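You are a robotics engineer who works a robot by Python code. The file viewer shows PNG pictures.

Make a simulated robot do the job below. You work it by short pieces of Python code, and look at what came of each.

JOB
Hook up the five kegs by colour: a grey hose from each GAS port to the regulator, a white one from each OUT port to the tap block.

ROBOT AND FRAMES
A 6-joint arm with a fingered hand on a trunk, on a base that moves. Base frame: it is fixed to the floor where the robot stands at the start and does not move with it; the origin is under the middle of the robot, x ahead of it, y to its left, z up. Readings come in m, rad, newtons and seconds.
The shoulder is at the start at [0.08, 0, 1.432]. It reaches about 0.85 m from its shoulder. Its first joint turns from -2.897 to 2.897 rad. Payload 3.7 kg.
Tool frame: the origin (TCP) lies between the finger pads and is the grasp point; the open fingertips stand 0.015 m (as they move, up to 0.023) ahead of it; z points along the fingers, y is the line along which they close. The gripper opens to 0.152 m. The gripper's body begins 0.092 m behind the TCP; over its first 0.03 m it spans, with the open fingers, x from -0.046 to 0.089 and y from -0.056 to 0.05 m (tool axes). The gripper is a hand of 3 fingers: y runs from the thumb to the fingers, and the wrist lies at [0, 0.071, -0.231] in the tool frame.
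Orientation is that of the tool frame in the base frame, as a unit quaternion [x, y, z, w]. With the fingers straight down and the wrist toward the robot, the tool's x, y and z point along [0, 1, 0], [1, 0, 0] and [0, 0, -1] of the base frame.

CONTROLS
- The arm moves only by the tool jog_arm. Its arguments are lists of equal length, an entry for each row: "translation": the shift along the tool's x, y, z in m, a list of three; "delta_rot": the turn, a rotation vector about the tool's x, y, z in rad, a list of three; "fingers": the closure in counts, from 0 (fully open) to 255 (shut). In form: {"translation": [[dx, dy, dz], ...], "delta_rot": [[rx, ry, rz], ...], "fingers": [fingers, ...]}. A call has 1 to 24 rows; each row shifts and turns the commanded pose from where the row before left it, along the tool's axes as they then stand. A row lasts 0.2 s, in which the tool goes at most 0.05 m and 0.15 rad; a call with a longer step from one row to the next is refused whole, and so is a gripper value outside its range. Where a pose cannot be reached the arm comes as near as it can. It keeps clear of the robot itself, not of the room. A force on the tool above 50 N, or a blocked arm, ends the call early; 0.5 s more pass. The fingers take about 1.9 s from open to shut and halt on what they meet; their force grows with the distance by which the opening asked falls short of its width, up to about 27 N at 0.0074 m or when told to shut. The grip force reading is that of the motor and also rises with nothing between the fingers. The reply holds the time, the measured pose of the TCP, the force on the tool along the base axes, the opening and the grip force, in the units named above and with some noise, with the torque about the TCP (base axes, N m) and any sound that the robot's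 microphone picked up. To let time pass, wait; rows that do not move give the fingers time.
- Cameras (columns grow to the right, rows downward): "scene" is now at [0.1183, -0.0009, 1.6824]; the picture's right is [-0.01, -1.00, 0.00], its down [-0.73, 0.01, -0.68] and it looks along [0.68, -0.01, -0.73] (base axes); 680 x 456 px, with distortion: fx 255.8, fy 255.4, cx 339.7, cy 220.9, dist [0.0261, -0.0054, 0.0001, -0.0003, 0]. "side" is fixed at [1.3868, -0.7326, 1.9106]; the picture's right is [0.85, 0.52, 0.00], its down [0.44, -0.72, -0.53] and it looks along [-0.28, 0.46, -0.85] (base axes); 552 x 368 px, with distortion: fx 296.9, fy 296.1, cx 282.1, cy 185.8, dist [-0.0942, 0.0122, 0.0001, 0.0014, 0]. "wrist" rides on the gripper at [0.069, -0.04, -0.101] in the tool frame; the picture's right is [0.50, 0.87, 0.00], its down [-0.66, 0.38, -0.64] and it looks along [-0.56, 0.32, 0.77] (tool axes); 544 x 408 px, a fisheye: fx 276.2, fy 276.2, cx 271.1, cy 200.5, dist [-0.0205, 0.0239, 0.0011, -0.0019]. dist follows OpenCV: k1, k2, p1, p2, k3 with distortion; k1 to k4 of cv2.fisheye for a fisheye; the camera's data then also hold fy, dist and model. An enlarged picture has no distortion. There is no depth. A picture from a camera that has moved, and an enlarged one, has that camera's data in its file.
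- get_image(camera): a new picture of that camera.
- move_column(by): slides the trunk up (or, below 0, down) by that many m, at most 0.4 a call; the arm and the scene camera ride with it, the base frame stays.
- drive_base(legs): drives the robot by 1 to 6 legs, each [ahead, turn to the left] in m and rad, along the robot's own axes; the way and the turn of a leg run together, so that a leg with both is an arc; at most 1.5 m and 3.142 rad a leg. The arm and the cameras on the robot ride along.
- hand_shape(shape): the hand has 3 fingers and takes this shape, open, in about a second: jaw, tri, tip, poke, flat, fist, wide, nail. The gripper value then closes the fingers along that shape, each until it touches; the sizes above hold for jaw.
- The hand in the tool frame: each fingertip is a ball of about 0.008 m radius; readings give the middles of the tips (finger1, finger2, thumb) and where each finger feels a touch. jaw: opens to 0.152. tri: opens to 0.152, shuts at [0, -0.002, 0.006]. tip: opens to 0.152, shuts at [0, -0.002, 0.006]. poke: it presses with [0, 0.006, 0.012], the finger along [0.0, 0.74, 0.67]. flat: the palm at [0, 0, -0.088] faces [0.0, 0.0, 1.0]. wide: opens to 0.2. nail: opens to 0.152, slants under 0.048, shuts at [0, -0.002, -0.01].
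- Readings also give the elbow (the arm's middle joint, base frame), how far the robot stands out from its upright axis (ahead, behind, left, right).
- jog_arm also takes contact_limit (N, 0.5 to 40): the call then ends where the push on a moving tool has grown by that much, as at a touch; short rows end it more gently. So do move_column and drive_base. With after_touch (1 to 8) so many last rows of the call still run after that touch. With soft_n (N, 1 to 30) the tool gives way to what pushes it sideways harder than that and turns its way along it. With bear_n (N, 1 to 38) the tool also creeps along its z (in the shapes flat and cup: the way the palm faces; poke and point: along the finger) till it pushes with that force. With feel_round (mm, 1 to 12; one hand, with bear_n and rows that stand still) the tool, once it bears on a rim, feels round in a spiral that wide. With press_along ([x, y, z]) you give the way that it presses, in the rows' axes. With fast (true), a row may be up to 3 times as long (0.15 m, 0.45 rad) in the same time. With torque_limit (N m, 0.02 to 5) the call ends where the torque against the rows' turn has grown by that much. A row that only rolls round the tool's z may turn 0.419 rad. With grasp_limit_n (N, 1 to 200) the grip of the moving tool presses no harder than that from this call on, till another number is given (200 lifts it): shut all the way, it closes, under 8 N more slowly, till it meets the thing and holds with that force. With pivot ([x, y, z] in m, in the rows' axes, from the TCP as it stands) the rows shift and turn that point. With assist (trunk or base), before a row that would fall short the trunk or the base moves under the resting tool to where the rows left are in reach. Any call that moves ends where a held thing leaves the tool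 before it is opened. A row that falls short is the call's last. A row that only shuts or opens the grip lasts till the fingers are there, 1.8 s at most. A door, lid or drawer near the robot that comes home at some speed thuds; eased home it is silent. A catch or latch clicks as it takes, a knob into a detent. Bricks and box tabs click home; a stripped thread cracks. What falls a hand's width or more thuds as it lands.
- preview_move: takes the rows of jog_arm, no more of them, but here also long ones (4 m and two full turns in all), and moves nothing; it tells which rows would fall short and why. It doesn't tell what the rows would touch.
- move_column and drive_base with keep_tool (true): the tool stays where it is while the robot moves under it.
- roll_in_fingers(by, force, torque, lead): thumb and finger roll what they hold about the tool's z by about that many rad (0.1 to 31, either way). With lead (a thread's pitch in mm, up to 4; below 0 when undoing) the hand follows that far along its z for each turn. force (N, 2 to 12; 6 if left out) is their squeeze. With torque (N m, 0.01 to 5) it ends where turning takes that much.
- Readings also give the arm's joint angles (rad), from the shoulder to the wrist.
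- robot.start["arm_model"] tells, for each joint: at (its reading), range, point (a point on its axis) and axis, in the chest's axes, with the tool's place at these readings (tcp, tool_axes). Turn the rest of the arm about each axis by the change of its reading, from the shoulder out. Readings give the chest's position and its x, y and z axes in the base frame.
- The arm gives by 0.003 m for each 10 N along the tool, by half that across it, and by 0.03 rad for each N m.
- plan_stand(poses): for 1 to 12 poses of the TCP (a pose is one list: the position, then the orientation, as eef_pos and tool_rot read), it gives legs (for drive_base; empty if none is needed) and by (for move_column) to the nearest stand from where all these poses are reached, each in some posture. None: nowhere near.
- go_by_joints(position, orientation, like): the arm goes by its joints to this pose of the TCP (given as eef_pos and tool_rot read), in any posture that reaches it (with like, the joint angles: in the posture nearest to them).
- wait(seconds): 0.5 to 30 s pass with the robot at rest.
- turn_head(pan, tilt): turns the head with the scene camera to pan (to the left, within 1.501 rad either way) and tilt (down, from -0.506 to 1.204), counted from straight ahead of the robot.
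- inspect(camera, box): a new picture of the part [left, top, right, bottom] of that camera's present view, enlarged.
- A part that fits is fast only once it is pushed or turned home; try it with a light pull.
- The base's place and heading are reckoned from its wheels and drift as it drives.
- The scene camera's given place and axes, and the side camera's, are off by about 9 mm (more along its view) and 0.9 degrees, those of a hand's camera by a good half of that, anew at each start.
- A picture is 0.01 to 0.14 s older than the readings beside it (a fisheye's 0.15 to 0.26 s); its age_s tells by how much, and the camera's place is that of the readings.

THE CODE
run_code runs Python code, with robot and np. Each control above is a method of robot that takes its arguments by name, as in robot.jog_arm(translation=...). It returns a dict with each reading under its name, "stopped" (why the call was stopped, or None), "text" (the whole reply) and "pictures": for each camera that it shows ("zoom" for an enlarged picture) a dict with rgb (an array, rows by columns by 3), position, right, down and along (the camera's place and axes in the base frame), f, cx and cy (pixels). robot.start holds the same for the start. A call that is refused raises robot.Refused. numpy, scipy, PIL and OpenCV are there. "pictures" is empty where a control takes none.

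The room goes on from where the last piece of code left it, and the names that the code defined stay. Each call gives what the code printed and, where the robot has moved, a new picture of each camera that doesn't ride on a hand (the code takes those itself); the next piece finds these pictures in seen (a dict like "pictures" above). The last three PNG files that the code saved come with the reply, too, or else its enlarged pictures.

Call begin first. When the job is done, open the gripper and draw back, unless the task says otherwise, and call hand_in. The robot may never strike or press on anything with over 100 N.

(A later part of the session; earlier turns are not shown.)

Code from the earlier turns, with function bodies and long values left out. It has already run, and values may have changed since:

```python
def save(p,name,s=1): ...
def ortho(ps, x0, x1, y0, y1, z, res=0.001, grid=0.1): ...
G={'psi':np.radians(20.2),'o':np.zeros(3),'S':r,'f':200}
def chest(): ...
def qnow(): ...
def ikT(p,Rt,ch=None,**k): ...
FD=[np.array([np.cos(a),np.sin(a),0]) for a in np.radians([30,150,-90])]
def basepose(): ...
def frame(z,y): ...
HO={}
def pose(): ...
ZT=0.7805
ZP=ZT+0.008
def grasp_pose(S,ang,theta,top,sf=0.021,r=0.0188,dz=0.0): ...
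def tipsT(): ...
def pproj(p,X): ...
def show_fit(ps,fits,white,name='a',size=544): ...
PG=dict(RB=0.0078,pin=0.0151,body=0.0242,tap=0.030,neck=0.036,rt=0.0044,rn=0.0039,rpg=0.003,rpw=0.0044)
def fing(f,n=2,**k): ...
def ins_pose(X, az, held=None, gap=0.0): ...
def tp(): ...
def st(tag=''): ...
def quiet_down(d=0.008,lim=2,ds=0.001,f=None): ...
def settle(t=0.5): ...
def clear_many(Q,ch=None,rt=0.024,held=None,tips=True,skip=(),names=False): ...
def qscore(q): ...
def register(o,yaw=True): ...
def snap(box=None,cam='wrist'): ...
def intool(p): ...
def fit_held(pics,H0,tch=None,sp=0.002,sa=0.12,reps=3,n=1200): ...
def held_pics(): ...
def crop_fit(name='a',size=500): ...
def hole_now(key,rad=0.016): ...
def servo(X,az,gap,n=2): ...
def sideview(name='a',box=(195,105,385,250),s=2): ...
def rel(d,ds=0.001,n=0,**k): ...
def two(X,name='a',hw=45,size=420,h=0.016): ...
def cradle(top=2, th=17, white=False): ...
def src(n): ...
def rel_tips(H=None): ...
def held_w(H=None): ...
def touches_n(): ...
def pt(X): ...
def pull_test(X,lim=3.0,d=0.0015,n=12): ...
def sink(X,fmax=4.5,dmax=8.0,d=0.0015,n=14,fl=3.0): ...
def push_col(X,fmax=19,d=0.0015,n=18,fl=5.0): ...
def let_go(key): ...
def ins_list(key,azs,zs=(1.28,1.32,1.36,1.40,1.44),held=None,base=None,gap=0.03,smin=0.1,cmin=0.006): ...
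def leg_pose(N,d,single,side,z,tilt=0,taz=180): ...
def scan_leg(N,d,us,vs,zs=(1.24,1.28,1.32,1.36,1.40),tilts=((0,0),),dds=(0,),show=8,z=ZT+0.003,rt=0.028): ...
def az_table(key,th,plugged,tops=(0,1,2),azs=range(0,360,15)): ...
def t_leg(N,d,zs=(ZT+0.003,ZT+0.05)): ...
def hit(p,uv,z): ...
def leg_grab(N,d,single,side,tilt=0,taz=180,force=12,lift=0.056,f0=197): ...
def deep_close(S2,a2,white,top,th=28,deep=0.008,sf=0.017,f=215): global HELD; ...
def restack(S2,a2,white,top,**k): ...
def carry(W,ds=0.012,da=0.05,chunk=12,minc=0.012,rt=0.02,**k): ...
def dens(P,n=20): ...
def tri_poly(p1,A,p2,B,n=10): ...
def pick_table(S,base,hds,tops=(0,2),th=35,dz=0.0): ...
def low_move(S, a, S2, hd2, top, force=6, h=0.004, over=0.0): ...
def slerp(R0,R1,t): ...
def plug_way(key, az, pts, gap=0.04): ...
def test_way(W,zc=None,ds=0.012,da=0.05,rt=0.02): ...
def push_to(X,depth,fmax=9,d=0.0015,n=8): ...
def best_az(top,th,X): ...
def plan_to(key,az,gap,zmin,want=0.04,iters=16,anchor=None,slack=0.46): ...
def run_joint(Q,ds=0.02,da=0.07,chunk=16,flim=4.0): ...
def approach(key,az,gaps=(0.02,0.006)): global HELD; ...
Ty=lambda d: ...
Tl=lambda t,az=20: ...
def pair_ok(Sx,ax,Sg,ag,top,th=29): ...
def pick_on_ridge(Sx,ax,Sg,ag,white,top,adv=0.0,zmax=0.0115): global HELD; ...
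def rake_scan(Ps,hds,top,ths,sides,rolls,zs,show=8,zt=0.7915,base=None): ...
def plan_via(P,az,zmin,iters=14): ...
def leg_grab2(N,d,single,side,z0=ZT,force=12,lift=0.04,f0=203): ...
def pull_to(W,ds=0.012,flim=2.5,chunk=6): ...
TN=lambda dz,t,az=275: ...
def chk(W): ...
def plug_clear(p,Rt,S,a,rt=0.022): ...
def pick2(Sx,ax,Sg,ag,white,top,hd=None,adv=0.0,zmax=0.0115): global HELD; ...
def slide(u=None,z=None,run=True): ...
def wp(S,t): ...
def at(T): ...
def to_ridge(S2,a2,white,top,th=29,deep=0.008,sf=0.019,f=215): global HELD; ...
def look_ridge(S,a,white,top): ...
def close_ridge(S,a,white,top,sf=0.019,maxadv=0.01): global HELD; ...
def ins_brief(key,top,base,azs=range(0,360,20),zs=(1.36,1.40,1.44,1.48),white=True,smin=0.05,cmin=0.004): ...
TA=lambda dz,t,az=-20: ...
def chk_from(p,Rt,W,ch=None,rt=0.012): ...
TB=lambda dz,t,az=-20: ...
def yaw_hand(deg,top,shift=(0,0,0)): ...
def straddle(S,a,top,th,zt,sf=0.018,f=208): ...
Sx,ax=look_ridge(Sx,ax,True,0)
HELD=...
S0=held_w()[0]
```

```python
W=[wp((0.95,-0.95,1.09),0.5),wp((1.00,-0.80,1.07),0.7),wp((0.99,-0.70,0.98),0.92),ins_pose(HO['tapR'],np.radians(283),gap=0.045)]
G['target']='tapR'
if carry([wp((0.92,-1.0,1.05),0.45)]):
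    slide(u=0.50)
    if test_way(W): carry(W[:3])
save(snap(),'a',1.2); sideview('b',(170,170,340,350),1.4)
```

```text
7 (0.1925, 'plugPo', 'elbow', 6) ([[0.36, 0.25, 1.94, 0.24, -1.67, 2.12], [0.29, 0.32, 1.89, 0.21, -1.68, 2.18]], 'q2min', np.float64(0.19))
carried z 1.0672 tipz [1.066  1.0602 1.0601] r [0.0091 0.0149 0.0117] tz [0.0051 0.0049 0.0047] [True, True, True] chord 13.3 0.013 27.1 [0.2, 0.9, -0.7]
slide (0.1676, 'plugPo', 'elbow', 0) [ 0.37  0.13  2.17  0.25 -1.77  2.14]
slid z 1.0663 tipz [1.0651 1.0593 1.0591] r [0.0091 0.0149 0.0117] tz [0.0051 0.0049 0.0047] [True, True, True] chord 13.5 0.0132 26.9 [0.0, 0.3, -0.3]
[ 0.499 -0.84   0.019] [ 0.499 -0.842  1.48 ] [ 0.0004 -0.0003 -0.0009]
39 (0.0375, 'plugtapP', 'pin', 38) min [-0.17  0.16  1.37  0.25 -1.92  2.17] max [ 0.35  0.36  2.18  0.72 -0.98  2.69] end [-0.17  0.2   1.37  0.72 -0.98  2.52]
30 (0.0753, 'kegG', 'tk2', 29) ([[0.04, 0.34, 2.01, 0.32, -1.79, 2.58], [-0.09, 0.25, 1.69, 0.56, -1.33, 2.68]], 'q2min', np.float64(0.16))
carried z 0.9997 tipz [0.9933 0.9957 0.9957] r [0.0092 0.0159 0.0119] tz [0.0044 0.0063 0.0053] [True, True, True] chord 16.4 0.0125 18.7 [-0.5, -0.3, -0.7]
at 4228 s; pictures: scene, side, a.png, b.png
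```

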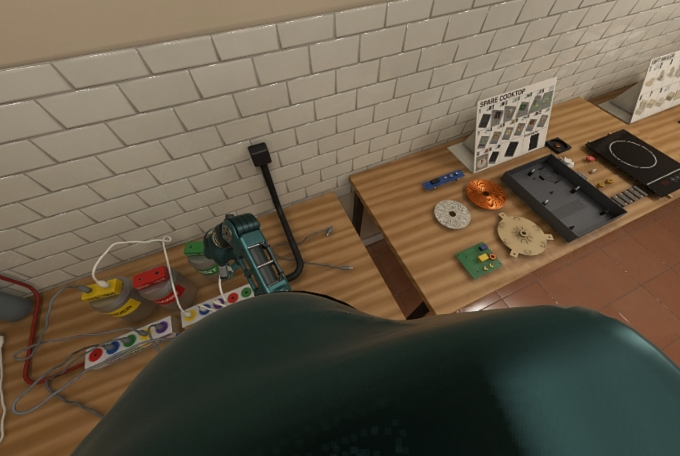

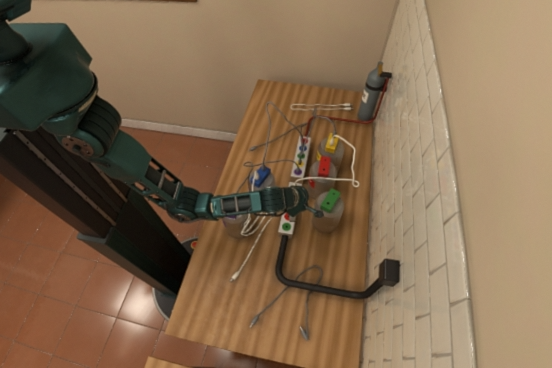

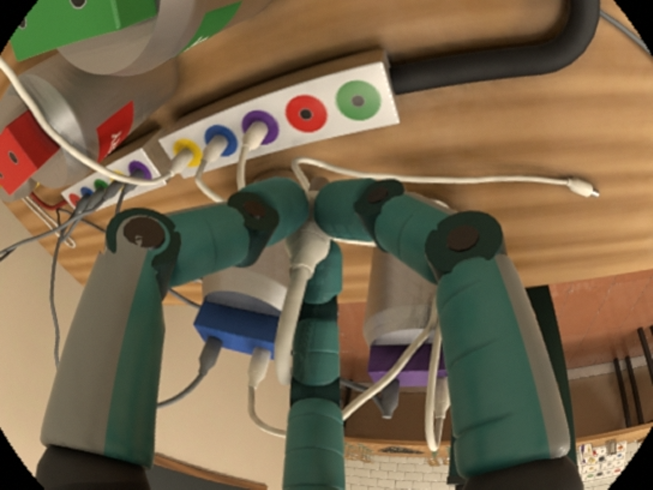

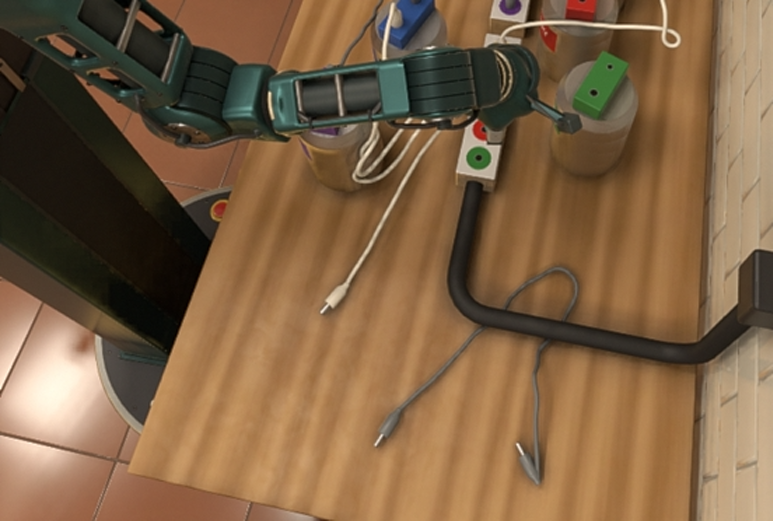

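```python
o={k:hole_now(k) for k in ('tapR','tapG')}; o={k:v for k,v in o.items() if v is not None}
register(o,yaw=False); H=fit_held(held_pics(),HELD,tp(),sa=0.12); HELD=H; rel_tips(H)
if carry([wp((0.98,-0.67,0.93),0.97),ins_pose(HO['tapR'],np.radians(283),gap=0.035)],contact_limit=3):
    X=hole_now('tapR')
save(snap(),'a',1.2); sideview('b',(215,175,335,275),1.4)
```

```text
hole tapR [2.3 0.5] r 5.18
hole tapG [3.  0.6] r 5.23
registered 2 shift [2.7 0.5] yaw 0.0 res 0.3
held [ 3.2 -0.5 19.8] [ 0.426 -0.036  0.904] th 25.3 score 0.334 off [-0.2 -0.4]
tips (behind shoulder, left, up) mm [[12.1, 2.0, 11.7], [19.8, -11.4, -4.3], [14.2, 11.7, -4.0]]
17 ('limit', 12, array([-0.18,  0.19,  1.43,  0.48, -0.94,  3.01])) None
Traceback (most recent call last):
  File "code571", line 3, in <module>
    if carry([wp((0.98,-0.67,0.93),0.97),ins_pose(HO['tapR'],np.radians(283),gap=0.035)],contact_limit=3):
       ~~~~~^^^^^^^^^^^^^^^^^^^^^^^^^^^^^^^^^^^^^^^^^^^^^^^^^^^^^^^^^^^^^^^^^^^^^^^^^^^^^^^^^^^^^^^^^^^^^
  File "code350", line 5, in carry
    if qs is None or wv[0]<minc or min(q[1] for q in qs)<min(-0.32,qnow()[1]-0.005): raise Exception('carry path bad')
                                                                                     ^^^^^^^^^^^^^^^^^^^^^^^^^^^^^^^^^
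Exception: carry path bad
at 4233 s; pictures: 5800_zoom.png, 5801_zoom.png, 5803_zoom.png
```

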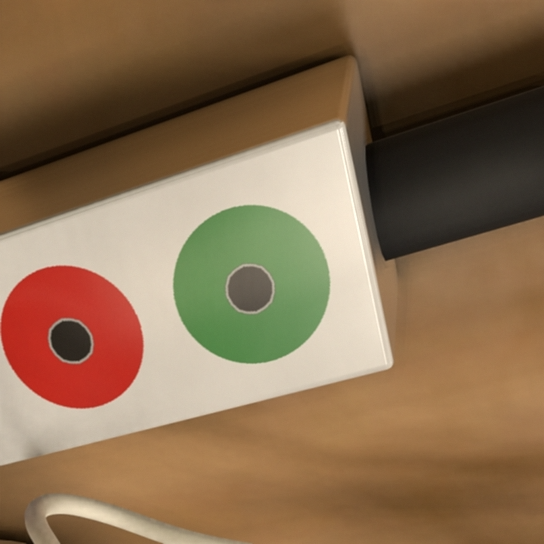

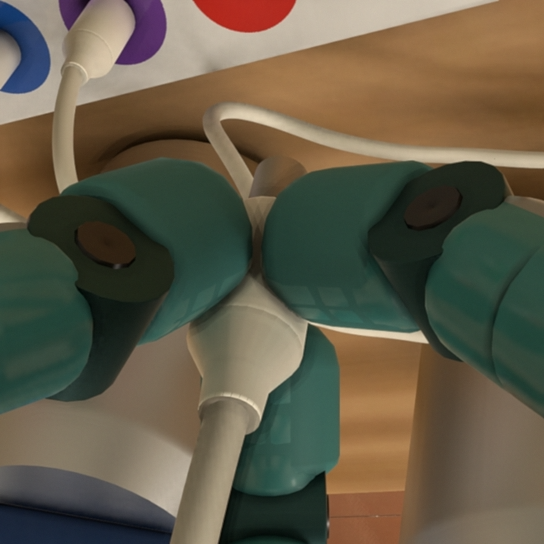

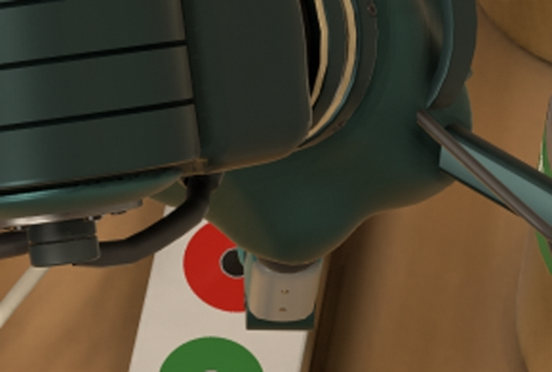

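```python
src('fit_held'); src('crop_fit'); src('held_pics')
Hn=dict(HELD); Ho={'S':np.array([0.0007,0.0015,0.0196]),'a':np.array([0.294,0.149,0.944])/np.linalg.norm([0.294,0.149,0.944]),'white':True}
ps=held_pics()[:1]; H2=fit_held(ps,Ho,tp(),sa=0.08); rel_tips(H2)
p,Rt=pose(); w=lambda H:(p+Rt@H['S'],Rt@H['a'])
show_fit([ps[0]]*3,[w(Ho),w(Hn),w(H2)],True,'a',size=500)
```

```text
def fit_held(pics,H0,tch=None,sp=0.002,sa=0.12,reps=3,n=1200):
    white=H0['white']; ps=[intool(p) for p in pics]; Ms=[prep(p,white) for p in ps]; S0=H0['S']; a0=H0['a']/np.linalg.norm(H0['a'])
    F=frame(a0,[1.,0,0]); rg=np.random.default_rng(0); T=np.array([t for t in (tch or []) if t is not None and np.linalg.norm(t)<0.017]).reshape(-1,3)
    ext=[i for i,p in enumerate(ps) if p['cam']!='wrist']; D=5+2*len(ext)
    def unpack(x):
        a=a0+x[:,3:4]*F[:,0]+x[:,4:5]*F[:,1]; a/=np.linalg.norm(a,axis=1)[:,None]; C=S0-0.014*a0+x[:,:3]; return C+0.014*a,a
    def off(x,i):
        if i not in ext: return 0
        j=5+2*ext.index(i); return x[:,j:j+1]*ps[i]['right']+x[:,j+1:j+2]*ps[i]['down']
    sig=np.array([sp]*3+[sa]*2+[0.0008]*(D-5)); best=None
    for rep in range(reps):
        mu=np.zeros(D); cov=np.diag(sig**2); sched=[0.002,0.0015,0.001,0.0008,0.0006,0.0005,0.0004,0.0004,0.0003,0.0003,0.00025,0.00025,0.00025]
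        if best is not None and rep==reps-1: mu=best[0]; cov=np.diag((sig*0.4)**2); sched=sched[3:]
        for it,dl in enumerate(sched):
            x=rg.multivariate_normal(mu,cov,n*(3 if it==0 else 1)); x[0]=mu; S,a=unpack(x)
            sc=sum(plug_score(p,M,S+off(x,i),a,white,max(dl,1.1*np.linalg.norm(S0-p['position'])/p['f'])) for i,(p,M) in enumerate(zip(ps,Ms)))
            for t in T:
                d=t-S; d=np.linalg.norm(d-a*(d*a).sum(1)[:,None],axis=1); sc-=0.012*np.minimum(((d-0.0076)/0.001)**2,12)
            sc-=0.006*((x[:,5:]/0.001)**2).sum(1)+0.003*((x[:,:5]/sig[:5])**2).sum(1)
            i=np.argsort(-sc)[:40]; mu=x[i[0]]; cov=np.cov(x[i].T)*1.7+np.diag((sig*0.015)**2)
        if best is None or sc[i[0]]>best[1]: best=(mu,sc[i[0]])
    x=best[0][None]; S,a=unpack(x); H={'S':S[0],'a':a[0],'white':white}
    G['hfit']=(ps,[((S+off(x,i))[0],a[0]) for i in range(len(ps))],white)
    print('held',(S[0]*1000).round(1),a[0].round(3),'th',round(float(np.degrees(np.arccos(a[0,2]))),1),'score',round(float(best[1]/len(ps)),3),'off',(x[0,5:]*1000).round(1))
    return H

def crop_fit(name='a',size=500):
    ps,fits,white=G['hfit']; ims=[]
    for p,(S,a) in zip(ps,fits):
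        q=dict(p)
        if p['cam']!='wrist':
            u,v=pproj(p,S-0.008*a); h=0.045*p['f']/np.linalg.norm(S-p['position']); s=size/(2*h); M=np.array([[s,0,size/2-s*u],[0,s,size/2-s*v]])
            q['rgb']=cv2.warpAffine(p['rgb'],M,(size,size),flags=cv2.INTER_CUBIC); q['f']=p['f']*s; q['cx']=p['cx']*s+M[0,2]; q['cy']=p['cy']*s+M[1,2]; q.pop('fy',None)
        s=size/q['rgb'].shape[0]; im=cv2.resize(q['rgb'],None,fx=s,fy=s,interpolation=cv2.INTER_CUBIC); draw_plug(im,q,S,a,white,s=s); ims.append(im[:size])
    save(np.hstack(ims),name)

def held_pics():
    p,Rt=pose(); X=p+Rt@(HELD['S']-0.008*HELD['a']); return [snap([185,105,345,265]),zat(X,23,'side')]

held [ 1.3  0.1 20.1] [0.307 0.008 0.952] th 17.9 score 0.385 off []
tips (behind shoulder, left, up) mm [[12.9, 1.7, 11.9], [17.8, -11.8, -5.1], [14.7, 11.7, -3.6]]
at 4235 s; pictures: a.png
```

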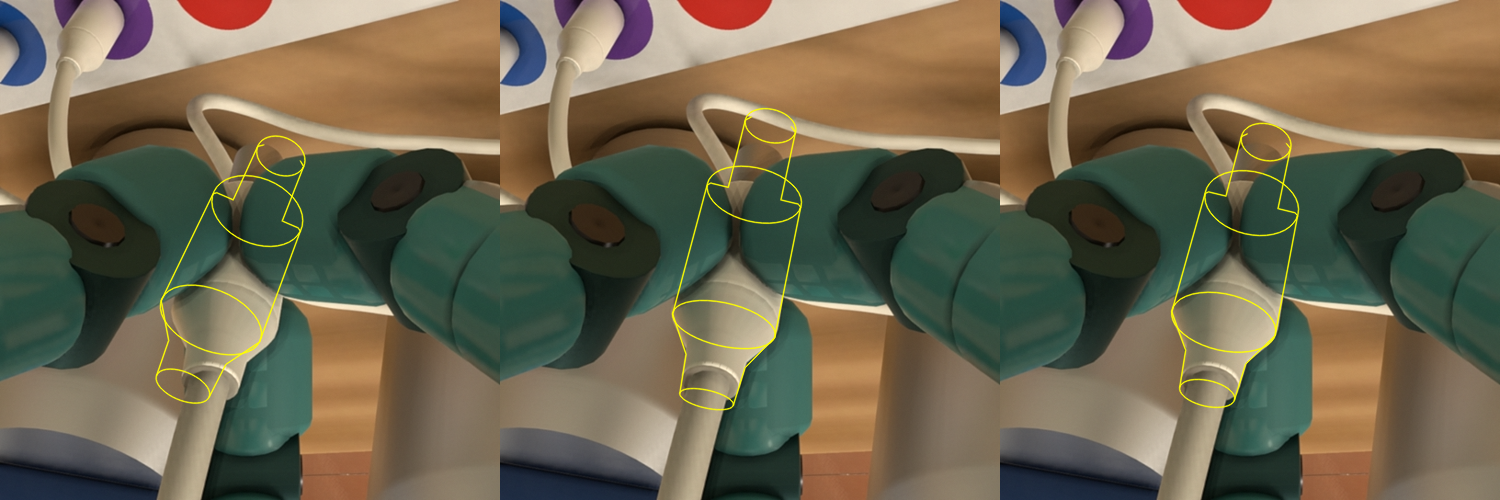

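```python
print(PG); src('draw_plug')
from scipy.optimize import least_squares
def fit_marks(p,marks,H0,size=500):
    # marks: list of (distance along the axis from the shoulder, pixel in the size-wide picture); touch points keep the depth
    q=intool(p); k=p['rgb'].shape[0]/size; T=np.array([t for t in tp() if t is not None]); F=frame(H0['a'],[1.,0,0]); tips=np.array(G['S']['fingertips'])
    def un(x): a=H0['a']+F[:,0]*x[3]+F[:,1]*x[4]; return H0['S']+x[:3]*0.001,a/np.linalg.norm(a)
    def res(x):
        S,a=un(x); r=[(pproj(q,S+a*t)-np.array(uv)*k)/(2*k) for t,uv in marks]; d=T-S; d=np.linalg.norm(d-np.outer(d@a,a),axis=1)
        return np.concatenate(r+[(d-0.0076)/0.0007,x[:3]/4,x[3:]/0.3])
    s=least_squares(res,np.zeros(5)); S,a=un(s.x); print((S*1000).round(1),a.round(3),'th',np.degrees(np.arccos(a[2])).round(1),s.fun.round(1)); return {'S':S,'a':a,'white':H0['white']}
print([None if t is None else (np.array(t)*1000).round(1) for t in tp()]); save(ps[0],'b',1.6)
```

```text
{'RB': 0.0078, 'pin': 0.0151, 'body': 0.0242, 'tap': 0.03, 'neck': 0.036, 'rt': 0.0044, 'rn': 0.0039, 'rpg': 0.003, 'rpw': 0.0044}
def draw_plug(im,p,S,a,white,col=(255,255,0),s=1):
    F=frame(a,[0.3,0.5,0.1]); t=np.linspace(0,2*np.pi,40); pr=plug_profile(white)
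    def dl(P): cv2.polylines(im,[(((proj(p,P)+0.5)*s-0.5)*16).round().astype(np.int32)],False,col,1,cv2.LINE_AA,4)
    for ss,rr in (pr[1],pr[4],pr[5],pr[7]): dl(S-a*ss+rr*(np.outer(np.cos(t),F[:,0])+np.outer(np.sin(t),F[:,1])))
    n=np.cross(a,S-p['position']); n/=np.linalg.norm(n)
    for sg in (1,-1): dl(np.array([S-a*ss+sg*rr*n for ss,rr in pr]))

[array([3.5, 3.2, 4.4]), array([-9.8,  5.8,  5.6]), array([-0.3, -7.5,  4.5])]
at 4235 s; pictures: b.png
```

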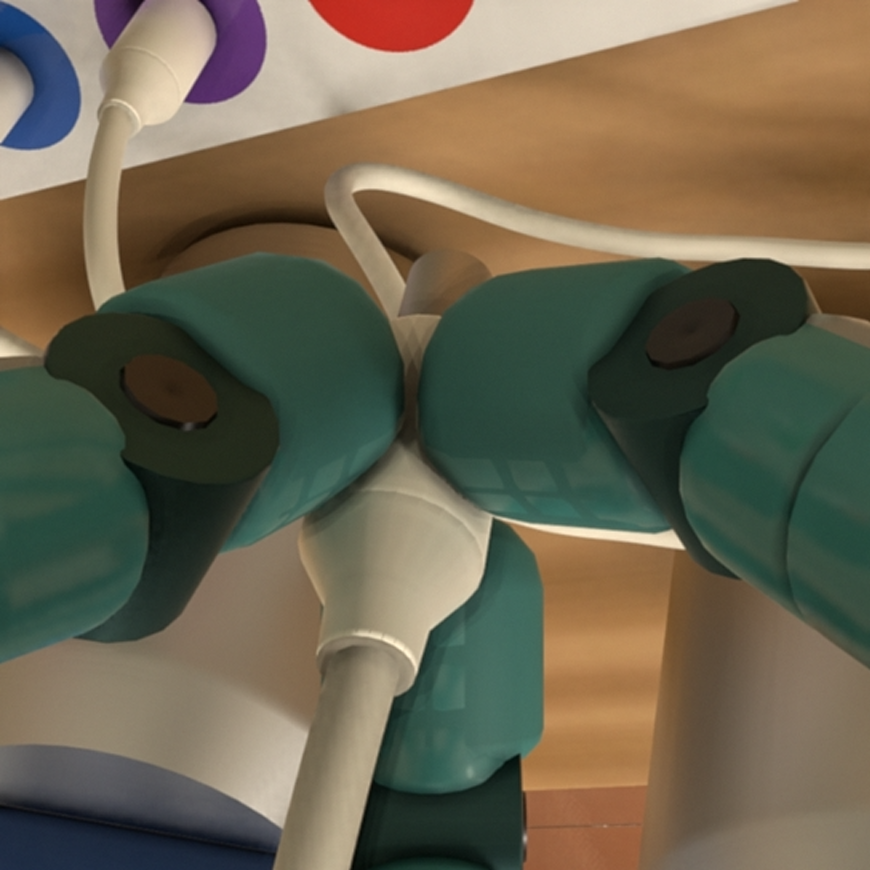

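```python
H3=fit_marks(ps[0],[(0.0145,(451,285)),(-0.0242,(396,556)),(-0.036,(367,666))],H2,870); rel_tips(H3)
H4=fit_held(ps,H3,tp(),sp=0.001,sa=0.04); rel_tips(H4)
show_fit([ps[0]]*2,[w(H3),w(H4)],True,'a',size=600)
```

```text
[-1.3  1.  20.5] [0.146 0.052 0.988] th 8.9 [ 0.4 -0.  -1.5  0.1  1.1 -0.1  0.2  1.1  1.1 -0.7  0.2  0.1 -0.1 -0.6]
tips (behind shoulder, left, up) mm [[14.4, 1.9, 12.2], [15.6, -11.5, -5.6], [15.5, 12.1, -3.3]]
held [-1.1  0.6 19.8] [0.179 0.042 0.983] th 10.6 score 0.436 off []
tips (behind shoulder, left, up) mm [[13.4, 1.7, 12.4], [15.4, -11.7, -5.2], [14.7, 12.0, -3.0]]
at 4235 s; pictures: a.png
```

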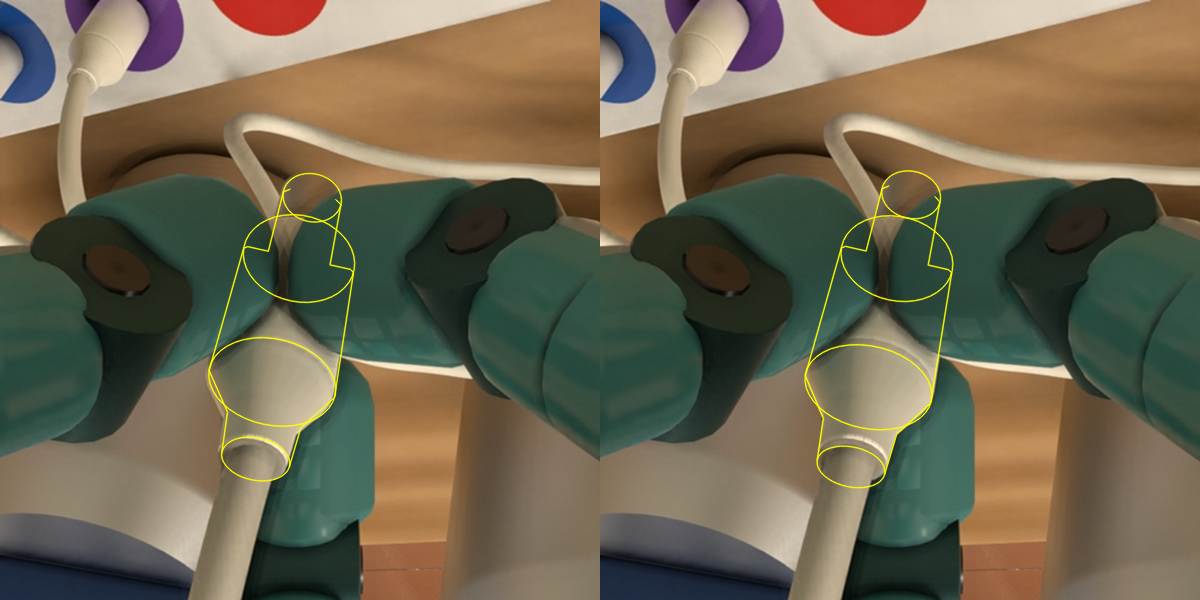

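```python
def ins_pose(X,az,held=None,gap=0.0):
    # pin tip at X+gap, plug upright; az = direction of the top finger (or of the tilt when no top finger fits it)
    held=held or HELD; a=held['a']; ref=FD[held['top']] if 'top' in held else FD[G['top']]
    h=ref-a*(a@ref); h/=np.linalg.norm(h)
    Tm=np.stack([h,np.cross(a,h),a],1); hw=np.array([np.cos(az),np.sin(az),0]); aw=np.array([0,0,-1.]); Wm=np.stack([hw,np.cross(aw,hw),aw],1); Rt=Wm@Tm.T
    return np.array(X)+[0,0,gap+PG['pin']]-Rt@held['S'],Rt
_cradle0=cradle
def cradle(top=2,th=17,white=False):
    H=_cradle0(top,th,white); H['top']=top; return H
HELD=H3; G['top']=0
ins_list('tapR',[260,270,280,290,300],zs=(1.44,1.48),held=HELD,smin=0.03,cmin=0.0); print(qnow().round(2))
```

```text
270 (0.11, 1.48, (0.0285, 'kegG', 'tk1'), [-0.31, 0.21, 1.25, 0.35, -0.76, 2.83])
270 (0.06, 1.44, (0.0187, 'plugPo', 'elbow'), [-0.31, 0.19, 1.43, 0.31, -0.91, 2.9])
280 (0.36, 1.48, (0.0251, 'kegG', 'cam'), [-0.28, 0.25, 1.2, 0.52, -0.83, 2.56])
280 (0.28, 1.44, (0.0196, 'plugPo', 'elbow'), [-0.28, 0.22, 1.38, 0.46, -0.98, 2.66])
290 (0.49, 1.44, (0.0111, 'kegG', 'cam'), [-0.25, 0.26, 1.32, 0.58, -1.06, 2.45])
290 (0.48, 1.48, (0.0111, 'kegG', 'cam'), [-0.25, 0.29, 1.13, 0.64, -0.92, 2.33])
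300 (0.56, 1.44, (0.0004, 'kegG', 'cam'), [-0.23, 0.31, 1.25, 0.66, -1.15, 2.26])
300 (0.42, 1.48, (0.0004, 'kegG', 'cam'), [-0.23, 0.35, 1.05, 0.72, -1.02, 2.13])
[-0.09  0.25  1.69  0.56 -1.33  2.68]
at 4235 s; pictures: none, as the robot has not moved
```

```python
p1,R1=ins_pose(HO['tapR']+[0.003,-0.015,0],np.radians(280),gap=0.07)
if carry([(p1,R1),ins_pose(HO['tapR'],np.radians(280),gap=0.02)],contact_limit=3,minc=0.005):
    X=hole_now('tapR'); H=fit_held(held_pics()[:1],HELD,tp(),sp=0.001,sa=0.04); rel_tips(H); crop_fit('c',600)
save(snap(),'a',1.2); sideview('b',(215,175,335,275),1.4)
```

```text
12 (0.0291, 'plugtapP', 'ttip', 11) ([[-0.24, 0.22, 1.51, 0.45, -1.1, 2.68], [-0.28, 0.23, 1.3, 0.48, -0.91, 2.62]], 'q2min', np.float64(0.22))
carried z 0.8863 tipz [0.881  0.8822 0.8812] r [0.0081 0.0175 0.0107] tz [0.0041 0.006  0.0056] [True, True, True] chord 16.0 0.0124 19.0 [0.1, 0.5, 0.4]
hole tapR [ 0.1 -0.3] r 5.13
held [-1.6  1.3 21.3] [0.211 0.049 0.976] th 12.5 score 0.466 off []
tips (behind shoulder, left, up) mm [[14.8, 3.1, 12.2], [17.6, -11.6, -5.5], [15.5, 12.4, -1.1]]
at 4244 s; pictures: scene, side, c.png, a.png, b.png
```

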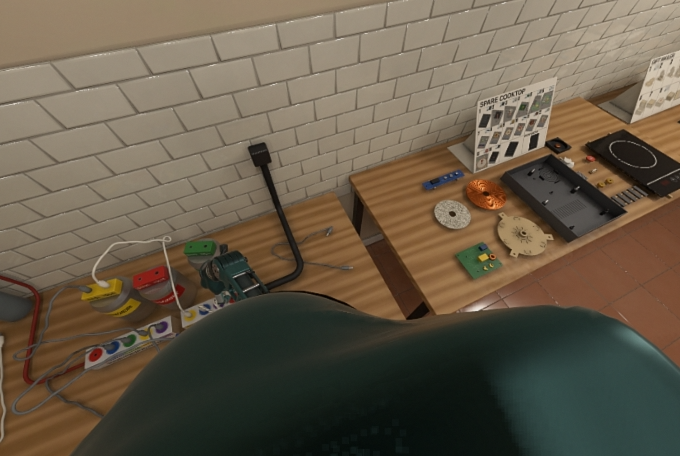

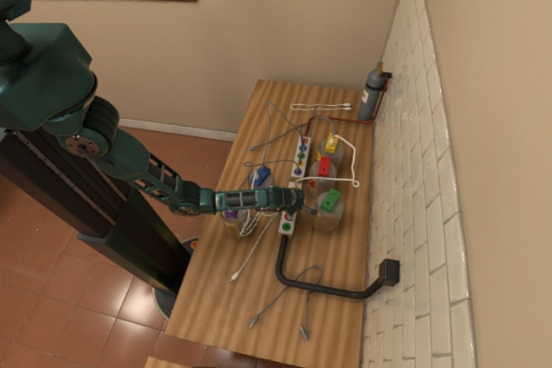

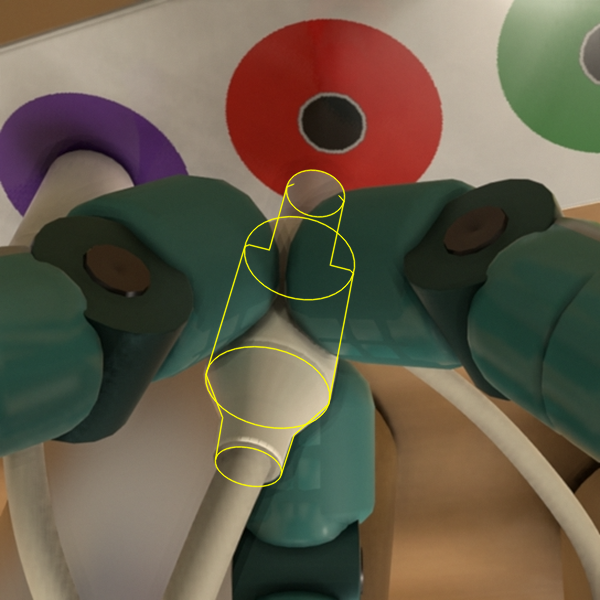

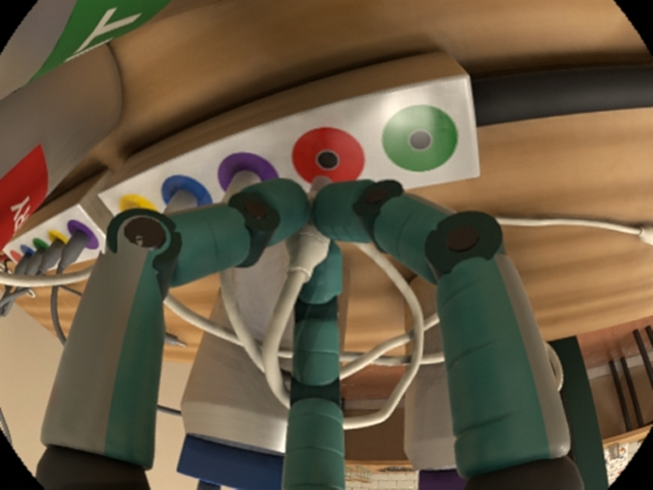

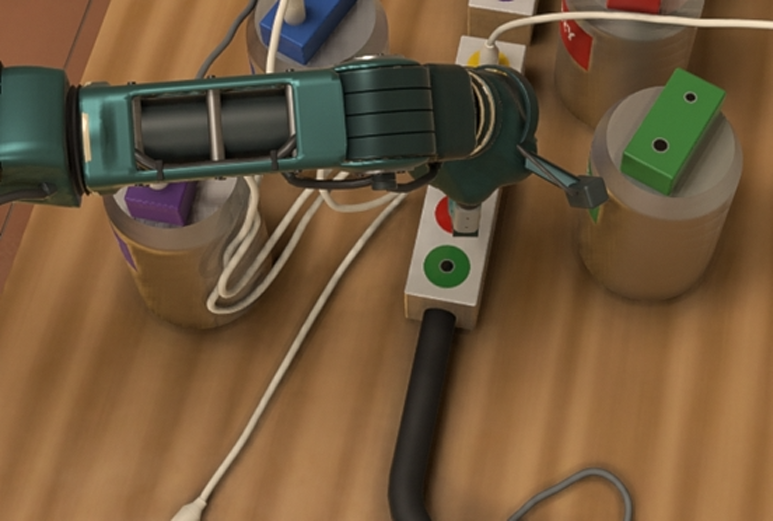

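```python
def avgH(A,B): a=A['a']+B['a']; return {'S':(A['S']+B['S'])/2,'a':a/np.linalg.norm(a),'white':A['white']}
HELD=avgH(H,H3); X=HO['tapR']+[0.0001,-0.0003,0]
print(servo(X,280,0.003),pt(X)); im1=two(X,None)
z,F=sink(X); print(pt(X),F); im2=two(X,None); save(np.hstack([im1,im2[:,:420]]),'a')
```

```text
(array([0.0001, 0.0008, 0.001 ]), 0.002) [-0.2 -0.8  2. ]
[(1.0, -0.4, 0.1), (-0.6, 0.3, 0.1), (-1.2, 0.2, 0.3), (-2.5, 0.6, 1.0), (-4.0, 1.9, 0.4), (-4.7, 3.1, 0.7), (-5.7, 3.1, 0.4), (-8.1, 3.4, 0.2)]
[ 0.4 -0.6 -8.1] [0.05 0.17 3.35]
at 4260 s; pictures: scene, side, a.png
```

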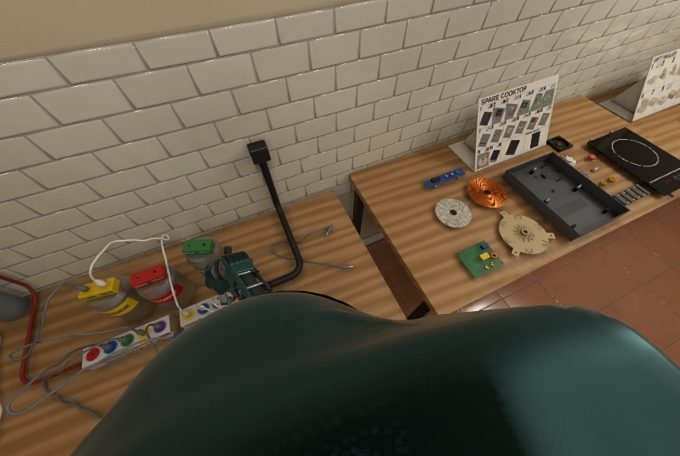

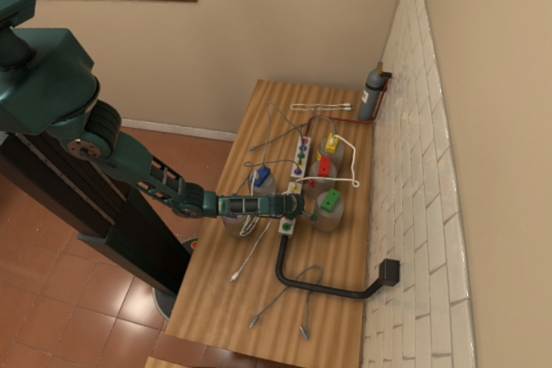

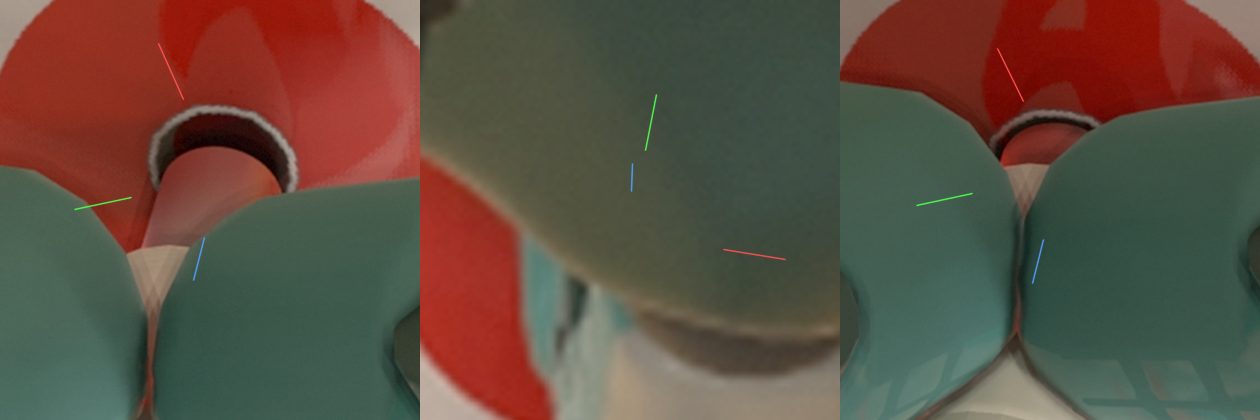

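```python
sn=push_col(X,fmax=19); st('pushed'); print(tipsT()[:,2]-X[2]); two(X,'a')
if sn:
    pull_test(X,lim=1.5); let_go('tapR'); save(snap(),'b',1.2); sideview('c',(215,175,335,275),1.4)
```

```text
['heard: snap']
[(-8.9, 3.0, 0.2), (-9.5, 5.0, 0.4), (-10.2, 6.2, 1.3), (-10.3, 8.1, 1.2), (-11.8, 11.2, 1.7), (-12.2, 12.3, 1.1), (-14.6, 10.3, 1.0), (-15.6, 10.5, 0.7, 'SNAP'), (-16.1, 11.7, 0.7)]
pushed z 0.8495 tipz [0.845  0.8453 0.8463] r [0.0071 0.0176 0.0103] tz [0.0033 0.0065 0.004 ] [True, True, True] chord 16.3 0.0129 26.9 [-0.6, 0.6, 12.7]
[0.01469338 0.01506066 0.01600899]
pull [(-15.9, 10.1), (-15.7, 6.2), (-15.5, 4.1), (-16.3, 0.9), (-16.4, -1.9)]
214 z 0.8537 tipz [0.8437 0.8515 0.8487] r [0.0206 0.0195 0.0211] tz [0.0063 0.0048 0.0062] [False, True, False] chord None 0.0238 0.0 [0.3, -0.6, -0.9]
off z 0.8897 tipz [0.8793 0.8868 0.8855] r [0.024  0.0241 0.0229] tz [0.0061 0.0061 0.0055] [False, False, False] chord None 0.0314 0.1 [0.6, -1.2, -1.6]
at 4285 s; pictures: scene, side, a.png, b.png, c.png
```

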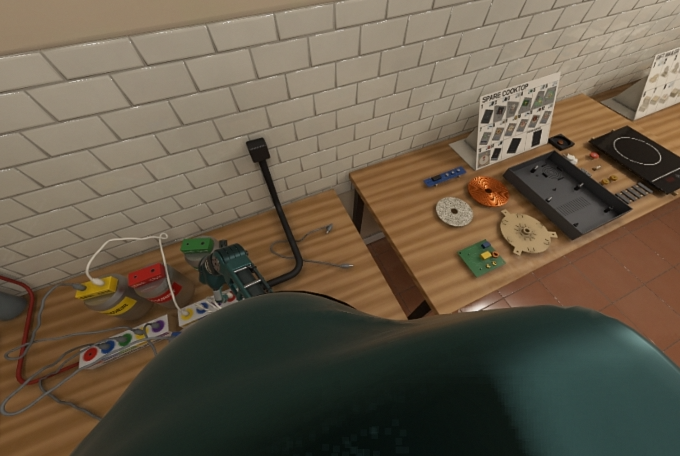

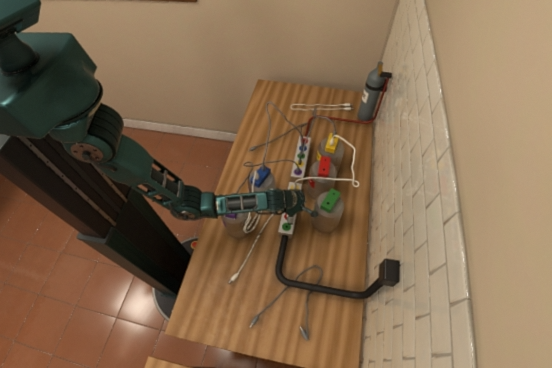

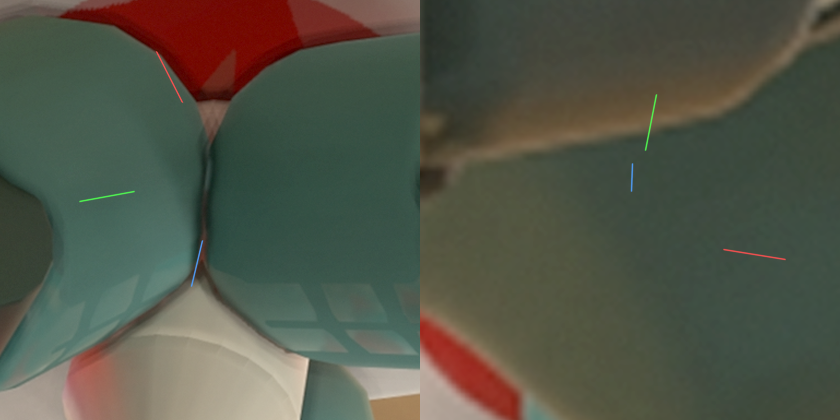

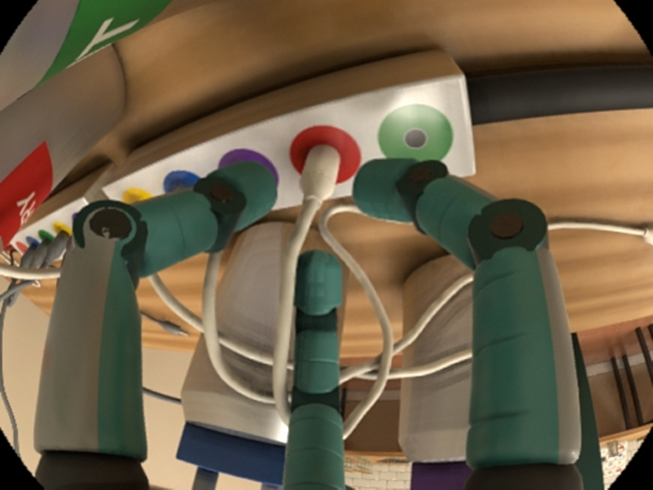

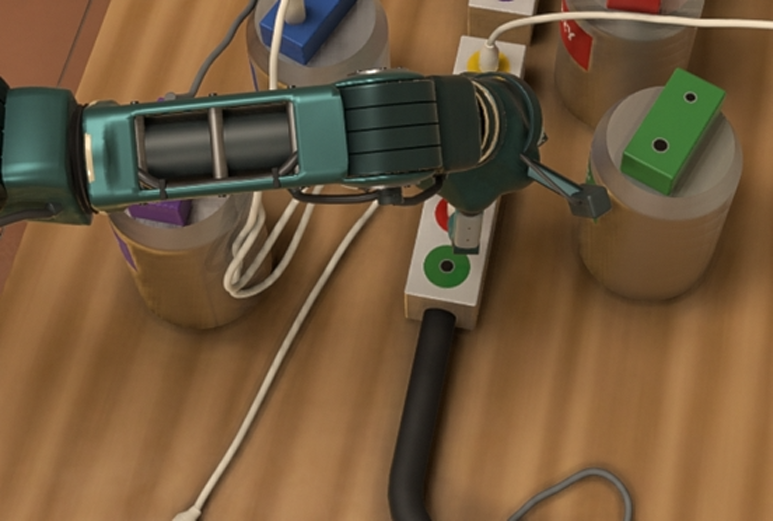

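```python
r=rel([0,0,0.07],0.006,contact_limit=2.5); settle(); st('up'); a=snap(); print(qnow().round(2))
r=rel([0,0,0.05],0.006,contact_limit=2.5); settle(); st('up'); print(qnow().round(2))
save(np.hstack([a['rgb'],snap()['rgb']]),'a',1.3); sideview('b',(200,175,335,300),1.4)
```

```text
up z 0.9596 tipz [0.9493 0.9569 0.9554] r [0.024  0.0257 0.0229] tz [0.0061 0.0062 0.0055] [False, False, False] chord None 0.0317 0.0 [0.2, 0.4, -0.3]
[-0.25  0.24  1.63  0.44 -1.24  2.78]
up z 1.0097 tipz [0.9993 1.0069 1.0055] r [0.024  0.0257 0.0229] tz [0.0061 0.0062 0.0055] [False, False, False] chord None 0.0317 0.0 [-0.3, 0.0, 0.4]
[-0.25  0.28  1.77  0.42 -1.4   2.85]
at 4292 s; pictures: scene, side, a.png, b.png
```

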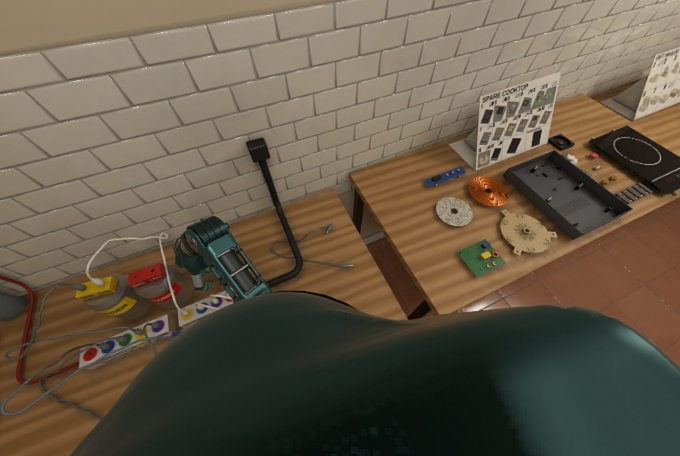

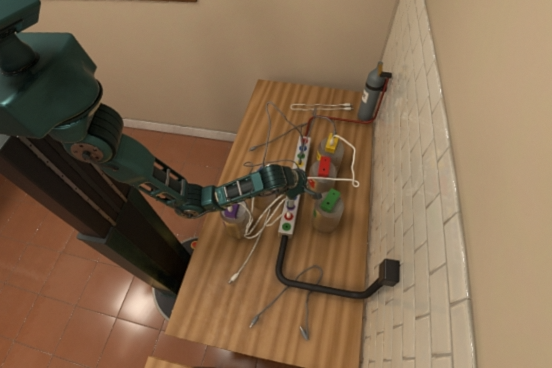

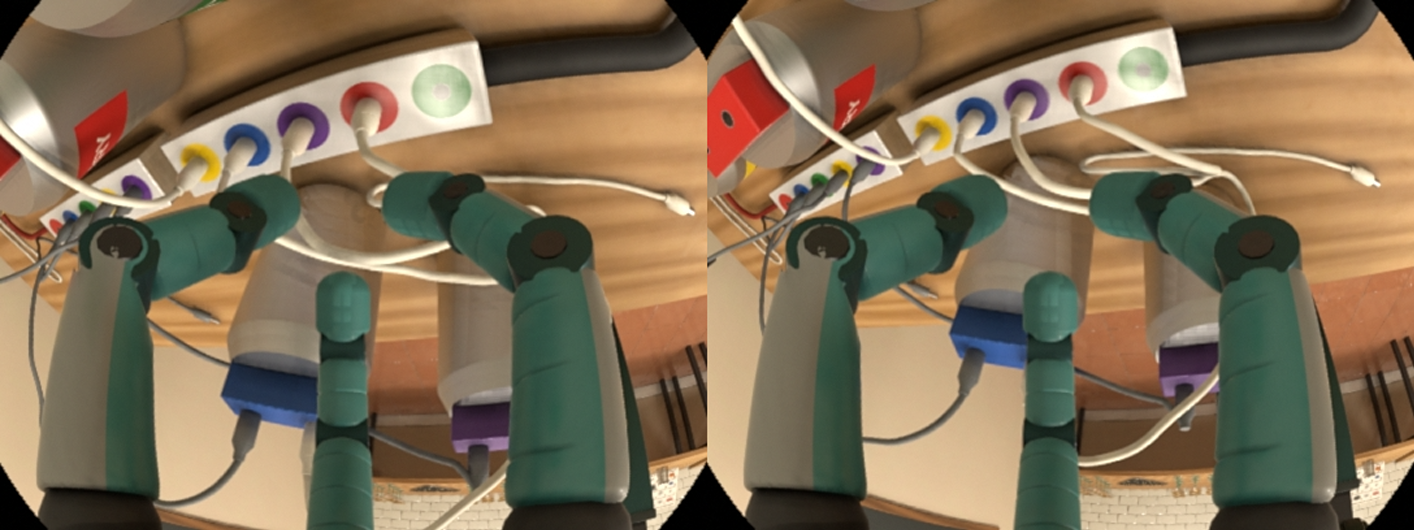

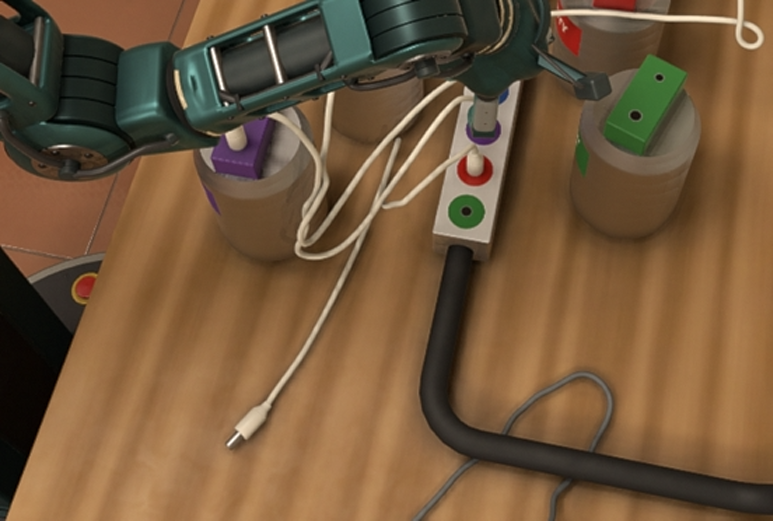

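```python
z=snap((200,245,290,335),'side'); save(ortho([z],0.70,0.98,-1.12,-0.82,ZP,0.0005,0.05),'a')
for b in (0.36,0.42,0.46,0.50): pick_table((0.785,-0.952),(b,-0.84),[220,235,250],tops=(0,))
Sg0=np.array([0.915,-1.066,ZP]); c,C=chest()
for ub in (0.36,0.42,0.46,0.50):
    for z in (1.24,1.28,1.32,1.36):
        ch=(c+C[:,0]*(ub-basepose()[0])+[0,0,z-c[2]],C); out=[]
        for g in (grasp_pose([0.785,-0.952,ZP],np.radians(237),np.radians(35),0),grasp_pose(Sg0,np.radians(245),np.radians(29),0,dz=0.008)):
            Q=[q for q in ikT(*g,ch) if q[4]<0]; out.append((Q[0][[1,4,5]].round(2).tolist(),round(float(qscore(Q[0])),2),clear_many(np.array(Q[:1]),ch,rt=0.02,tips=False,names=True,skip=('table',))[:3]) if Q else None)
        print(ub,z,out)
```

```text
top 0 220:- 235:- 250:-
top 0 220:0.15@1.40 235:- 250:-
top 0 220:0.14@1.44 235:- 250:-
top 0 220:0.20@1.44 235:- 250:-
0.36 1.24 [([0.33, -1.67, 2.96], 0.04, (-0.03, 'kegP', 'fore')), ([0.71, -1.22, 2.89], 0.11, (0.0333, 'black', 'palm'))]
0.36 1.28 [None, None]
0.36 1.32 [None, None]
0.36 1.36 [([0.38, -1.33, -2.97], 0.03, (-0.0221, 'kegP', 'fore')), None]
0.42 1.24 [([0.16, -1.75, 2.92], 0.08, (-0.0313, 'kegP', 'fore')), ([0.46, -1.36, 2.73], 0.27, (0.0322, 'kegP', 'elbow'))]
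0.42 1.28 [None, ([0.47, -1.25, 2.85], 0.15, (0.0333, 'black', 'palm'))]
0.42 1.32 [None, None]
0.42 1.36 [None, ([0.68, -0.93, -2.96], -0.07, (0.0333, 'black', 'palm'))]
0.46 1.24 [([0.05, -1.79, 2.92], 0.08, (-0.0306, 'kegP', 'fore')), ([0.33, -1.41, 2.67], 0.33, (0.0315, 'kegP', 'elbow'))]
0.46 1.28 [None, ([0.33, -1.3, 2.78], 0.22, (0.0315, 'kegP', 'elbow'))]
0.46 1.32 [None, ([0.35, -1.19, 2.91], 0.09, (0.0333, 'black', 'palm'))]
0.46 1.36 [None, None]
0.5 1.24 [([-0.06, -1.82, 2.93], 0.07, (-0.029, 'kegP', 'fore')), ([0.21, -1.45, 2.63], 0.37, (0.0306, 'kegP', 'elbow'))]
0.5 1.28 [None, ([0.2, -1.34, 2.73], 0.27, (0.0305, 'kegP', 'elbow'))]
0.5 1.32 [None, ([0.21, -1.23, 2.85], 0.15, (0.033, 'kegP', 'elbow'))]
0.5 1.36 [None, ([0.25, -1.12, 2.99], 0.01, (0.0333, 'black', 'palm'))]
at 4292 s; pictures: a.png
```

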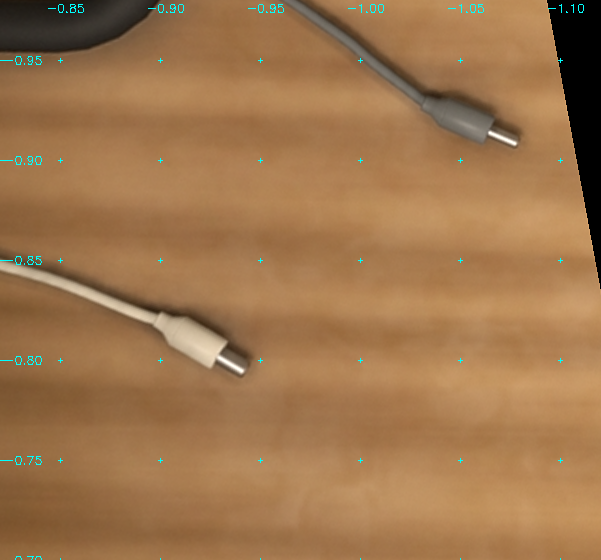

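```python
Sb=np.array([0.802,-0.93,ZP])
for th in (50,60,70):
  for ub in (0.42,0.50):
    for z in (1.32,1.40,1.48):
        ch=(c+C[:,0]*(ub-basepose()[0])+[0,0,z-c[2]],C); out=[]
        for top in (0,1,2):
            o=[]
            for g in (grasp_pose(Sb,np.radians(237),np.radians(th),top),grasp_pose([0.84,-1.085,ZP],np.radians(250),np.radians(th),top)):
                Q=[q for q in ikT(*g,ch) if q[4]<0]; o.append((round(float(Q[0][5]),1),round(float(Q[0][1]),2),round(float(qscore(Q[0])),2),clear_many(np.array(Q[:1]),ch,rt=0.02,tips=False,names=True,skip=('table',))[0]) if Q else None)
            if o[0] and o[1] and min(o[0][3],o[1][3])>0.005 and abs(o[0][0]-o[1][0])<2: print(th,ub,z,top,o)
```

```text
60 0.42 1.4 1 [(1.2, 0.38, 0.04, 0.0669), (0.7, 0.66, 0.03, 0.0857)]
60 0.42 1.4 2 [(-0.7, 0.54, 0.04, 0.0144), (-1.0, 0.51, 0.07, 0.0948)]
60 0.5 1.48 1 [(1.1, 0.21, 0.27, 0.0669), (0.7, 0.58, -0.12, 0.0857)]
70 0.42 1.4 1 [(1.1, 0.3, 0.0, 0.0749), (0.5, 0.64, 0.1, 0.1059)]
70 0.42 1.4 2 [(-1.0, 0.34, 0.01, 0.0274), (-1.3, 0.4, 0.3, 0.1089)]
70 0.5 1.48 1 [(1.0, 0.13, 0.23, 0.0749), (0.4, 0.52, 0.01, 0.1059)]
70 0.5 1.48 2 [(-0.7, 0.21, 0.2, 0.0395), (-1.0, 0.28, 0.19, 0.1193)]
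at 4292 s; pictures: none, as the robot has not moved
```

```python
N=np.array([0.832,-0.872,ZT]); res=scan_leg(N,249,(0.42,0.46,0.50),(-0.84,),zs=(1.40,1.44,1.48),show=12)
for x in res[:0]: print(x)
G['canopy']=True
for single,side in ((2,1),(0,-1),(1,-1),(0,1)):
    p,Rt=leg_pose(N,249,single,side,ZT+0.003); print(single,side,'cam',(p+Rt@[0.069,-0.04,-0.112]).round(2),'wrist',(p+Rt@[0,0.071,-0.231]).round(2))
G['canopy']=False
```

```text
(0.8, 1, -1, 0, 0, 0, 0.5, -0.84, 1.48, 0.65, (0.028, 'self', 'elbow'), [0.37, -0.16, 1.38, 0.74, -0.97, 1.73])
(0.8, 0, -1, 0, 0, 0, 0.5, -0.84, 1.48, 0.55, (0.0212, 'kegP', 'wrist'), [-0.15, -0.07, 1.29, -0.73, -1.3, -1.34])
(0.77, 0, 1, 0, 0, 0, 0.46, -0.84, 1.48, 0.27, (0.048, 'kegP', 'tk1'), [0.32, 0.17, 1.0, 0.61, -1.54, 0.95])
(0.75, 2, 1, 0, 0, 0, 0.46, -0.84, 1.48, 0.25, (0.0358, 'self', 'elbow'), [0.03, -0.13, 1.35, -0.4, -0.59, -2.54])
2 1 cam [ 0.84 -0.95  0.9 ] wrist [ 0.76 -0.85  1.01]
0 -1 cam [ 0.77 -0.92  0.9 ] wrist [ 0.82 -0.8   1.01]
1 -1 cam [ 0.91 -0.9   0.9 ] wrist [ 0.78 -0.92  1.01]
0 1 cam [ 0.89 -0.82  0.9 ] wrist [ 0.84 -0.94  1.01]
at 4292 s; pictures: none, as the robot has not moved
```

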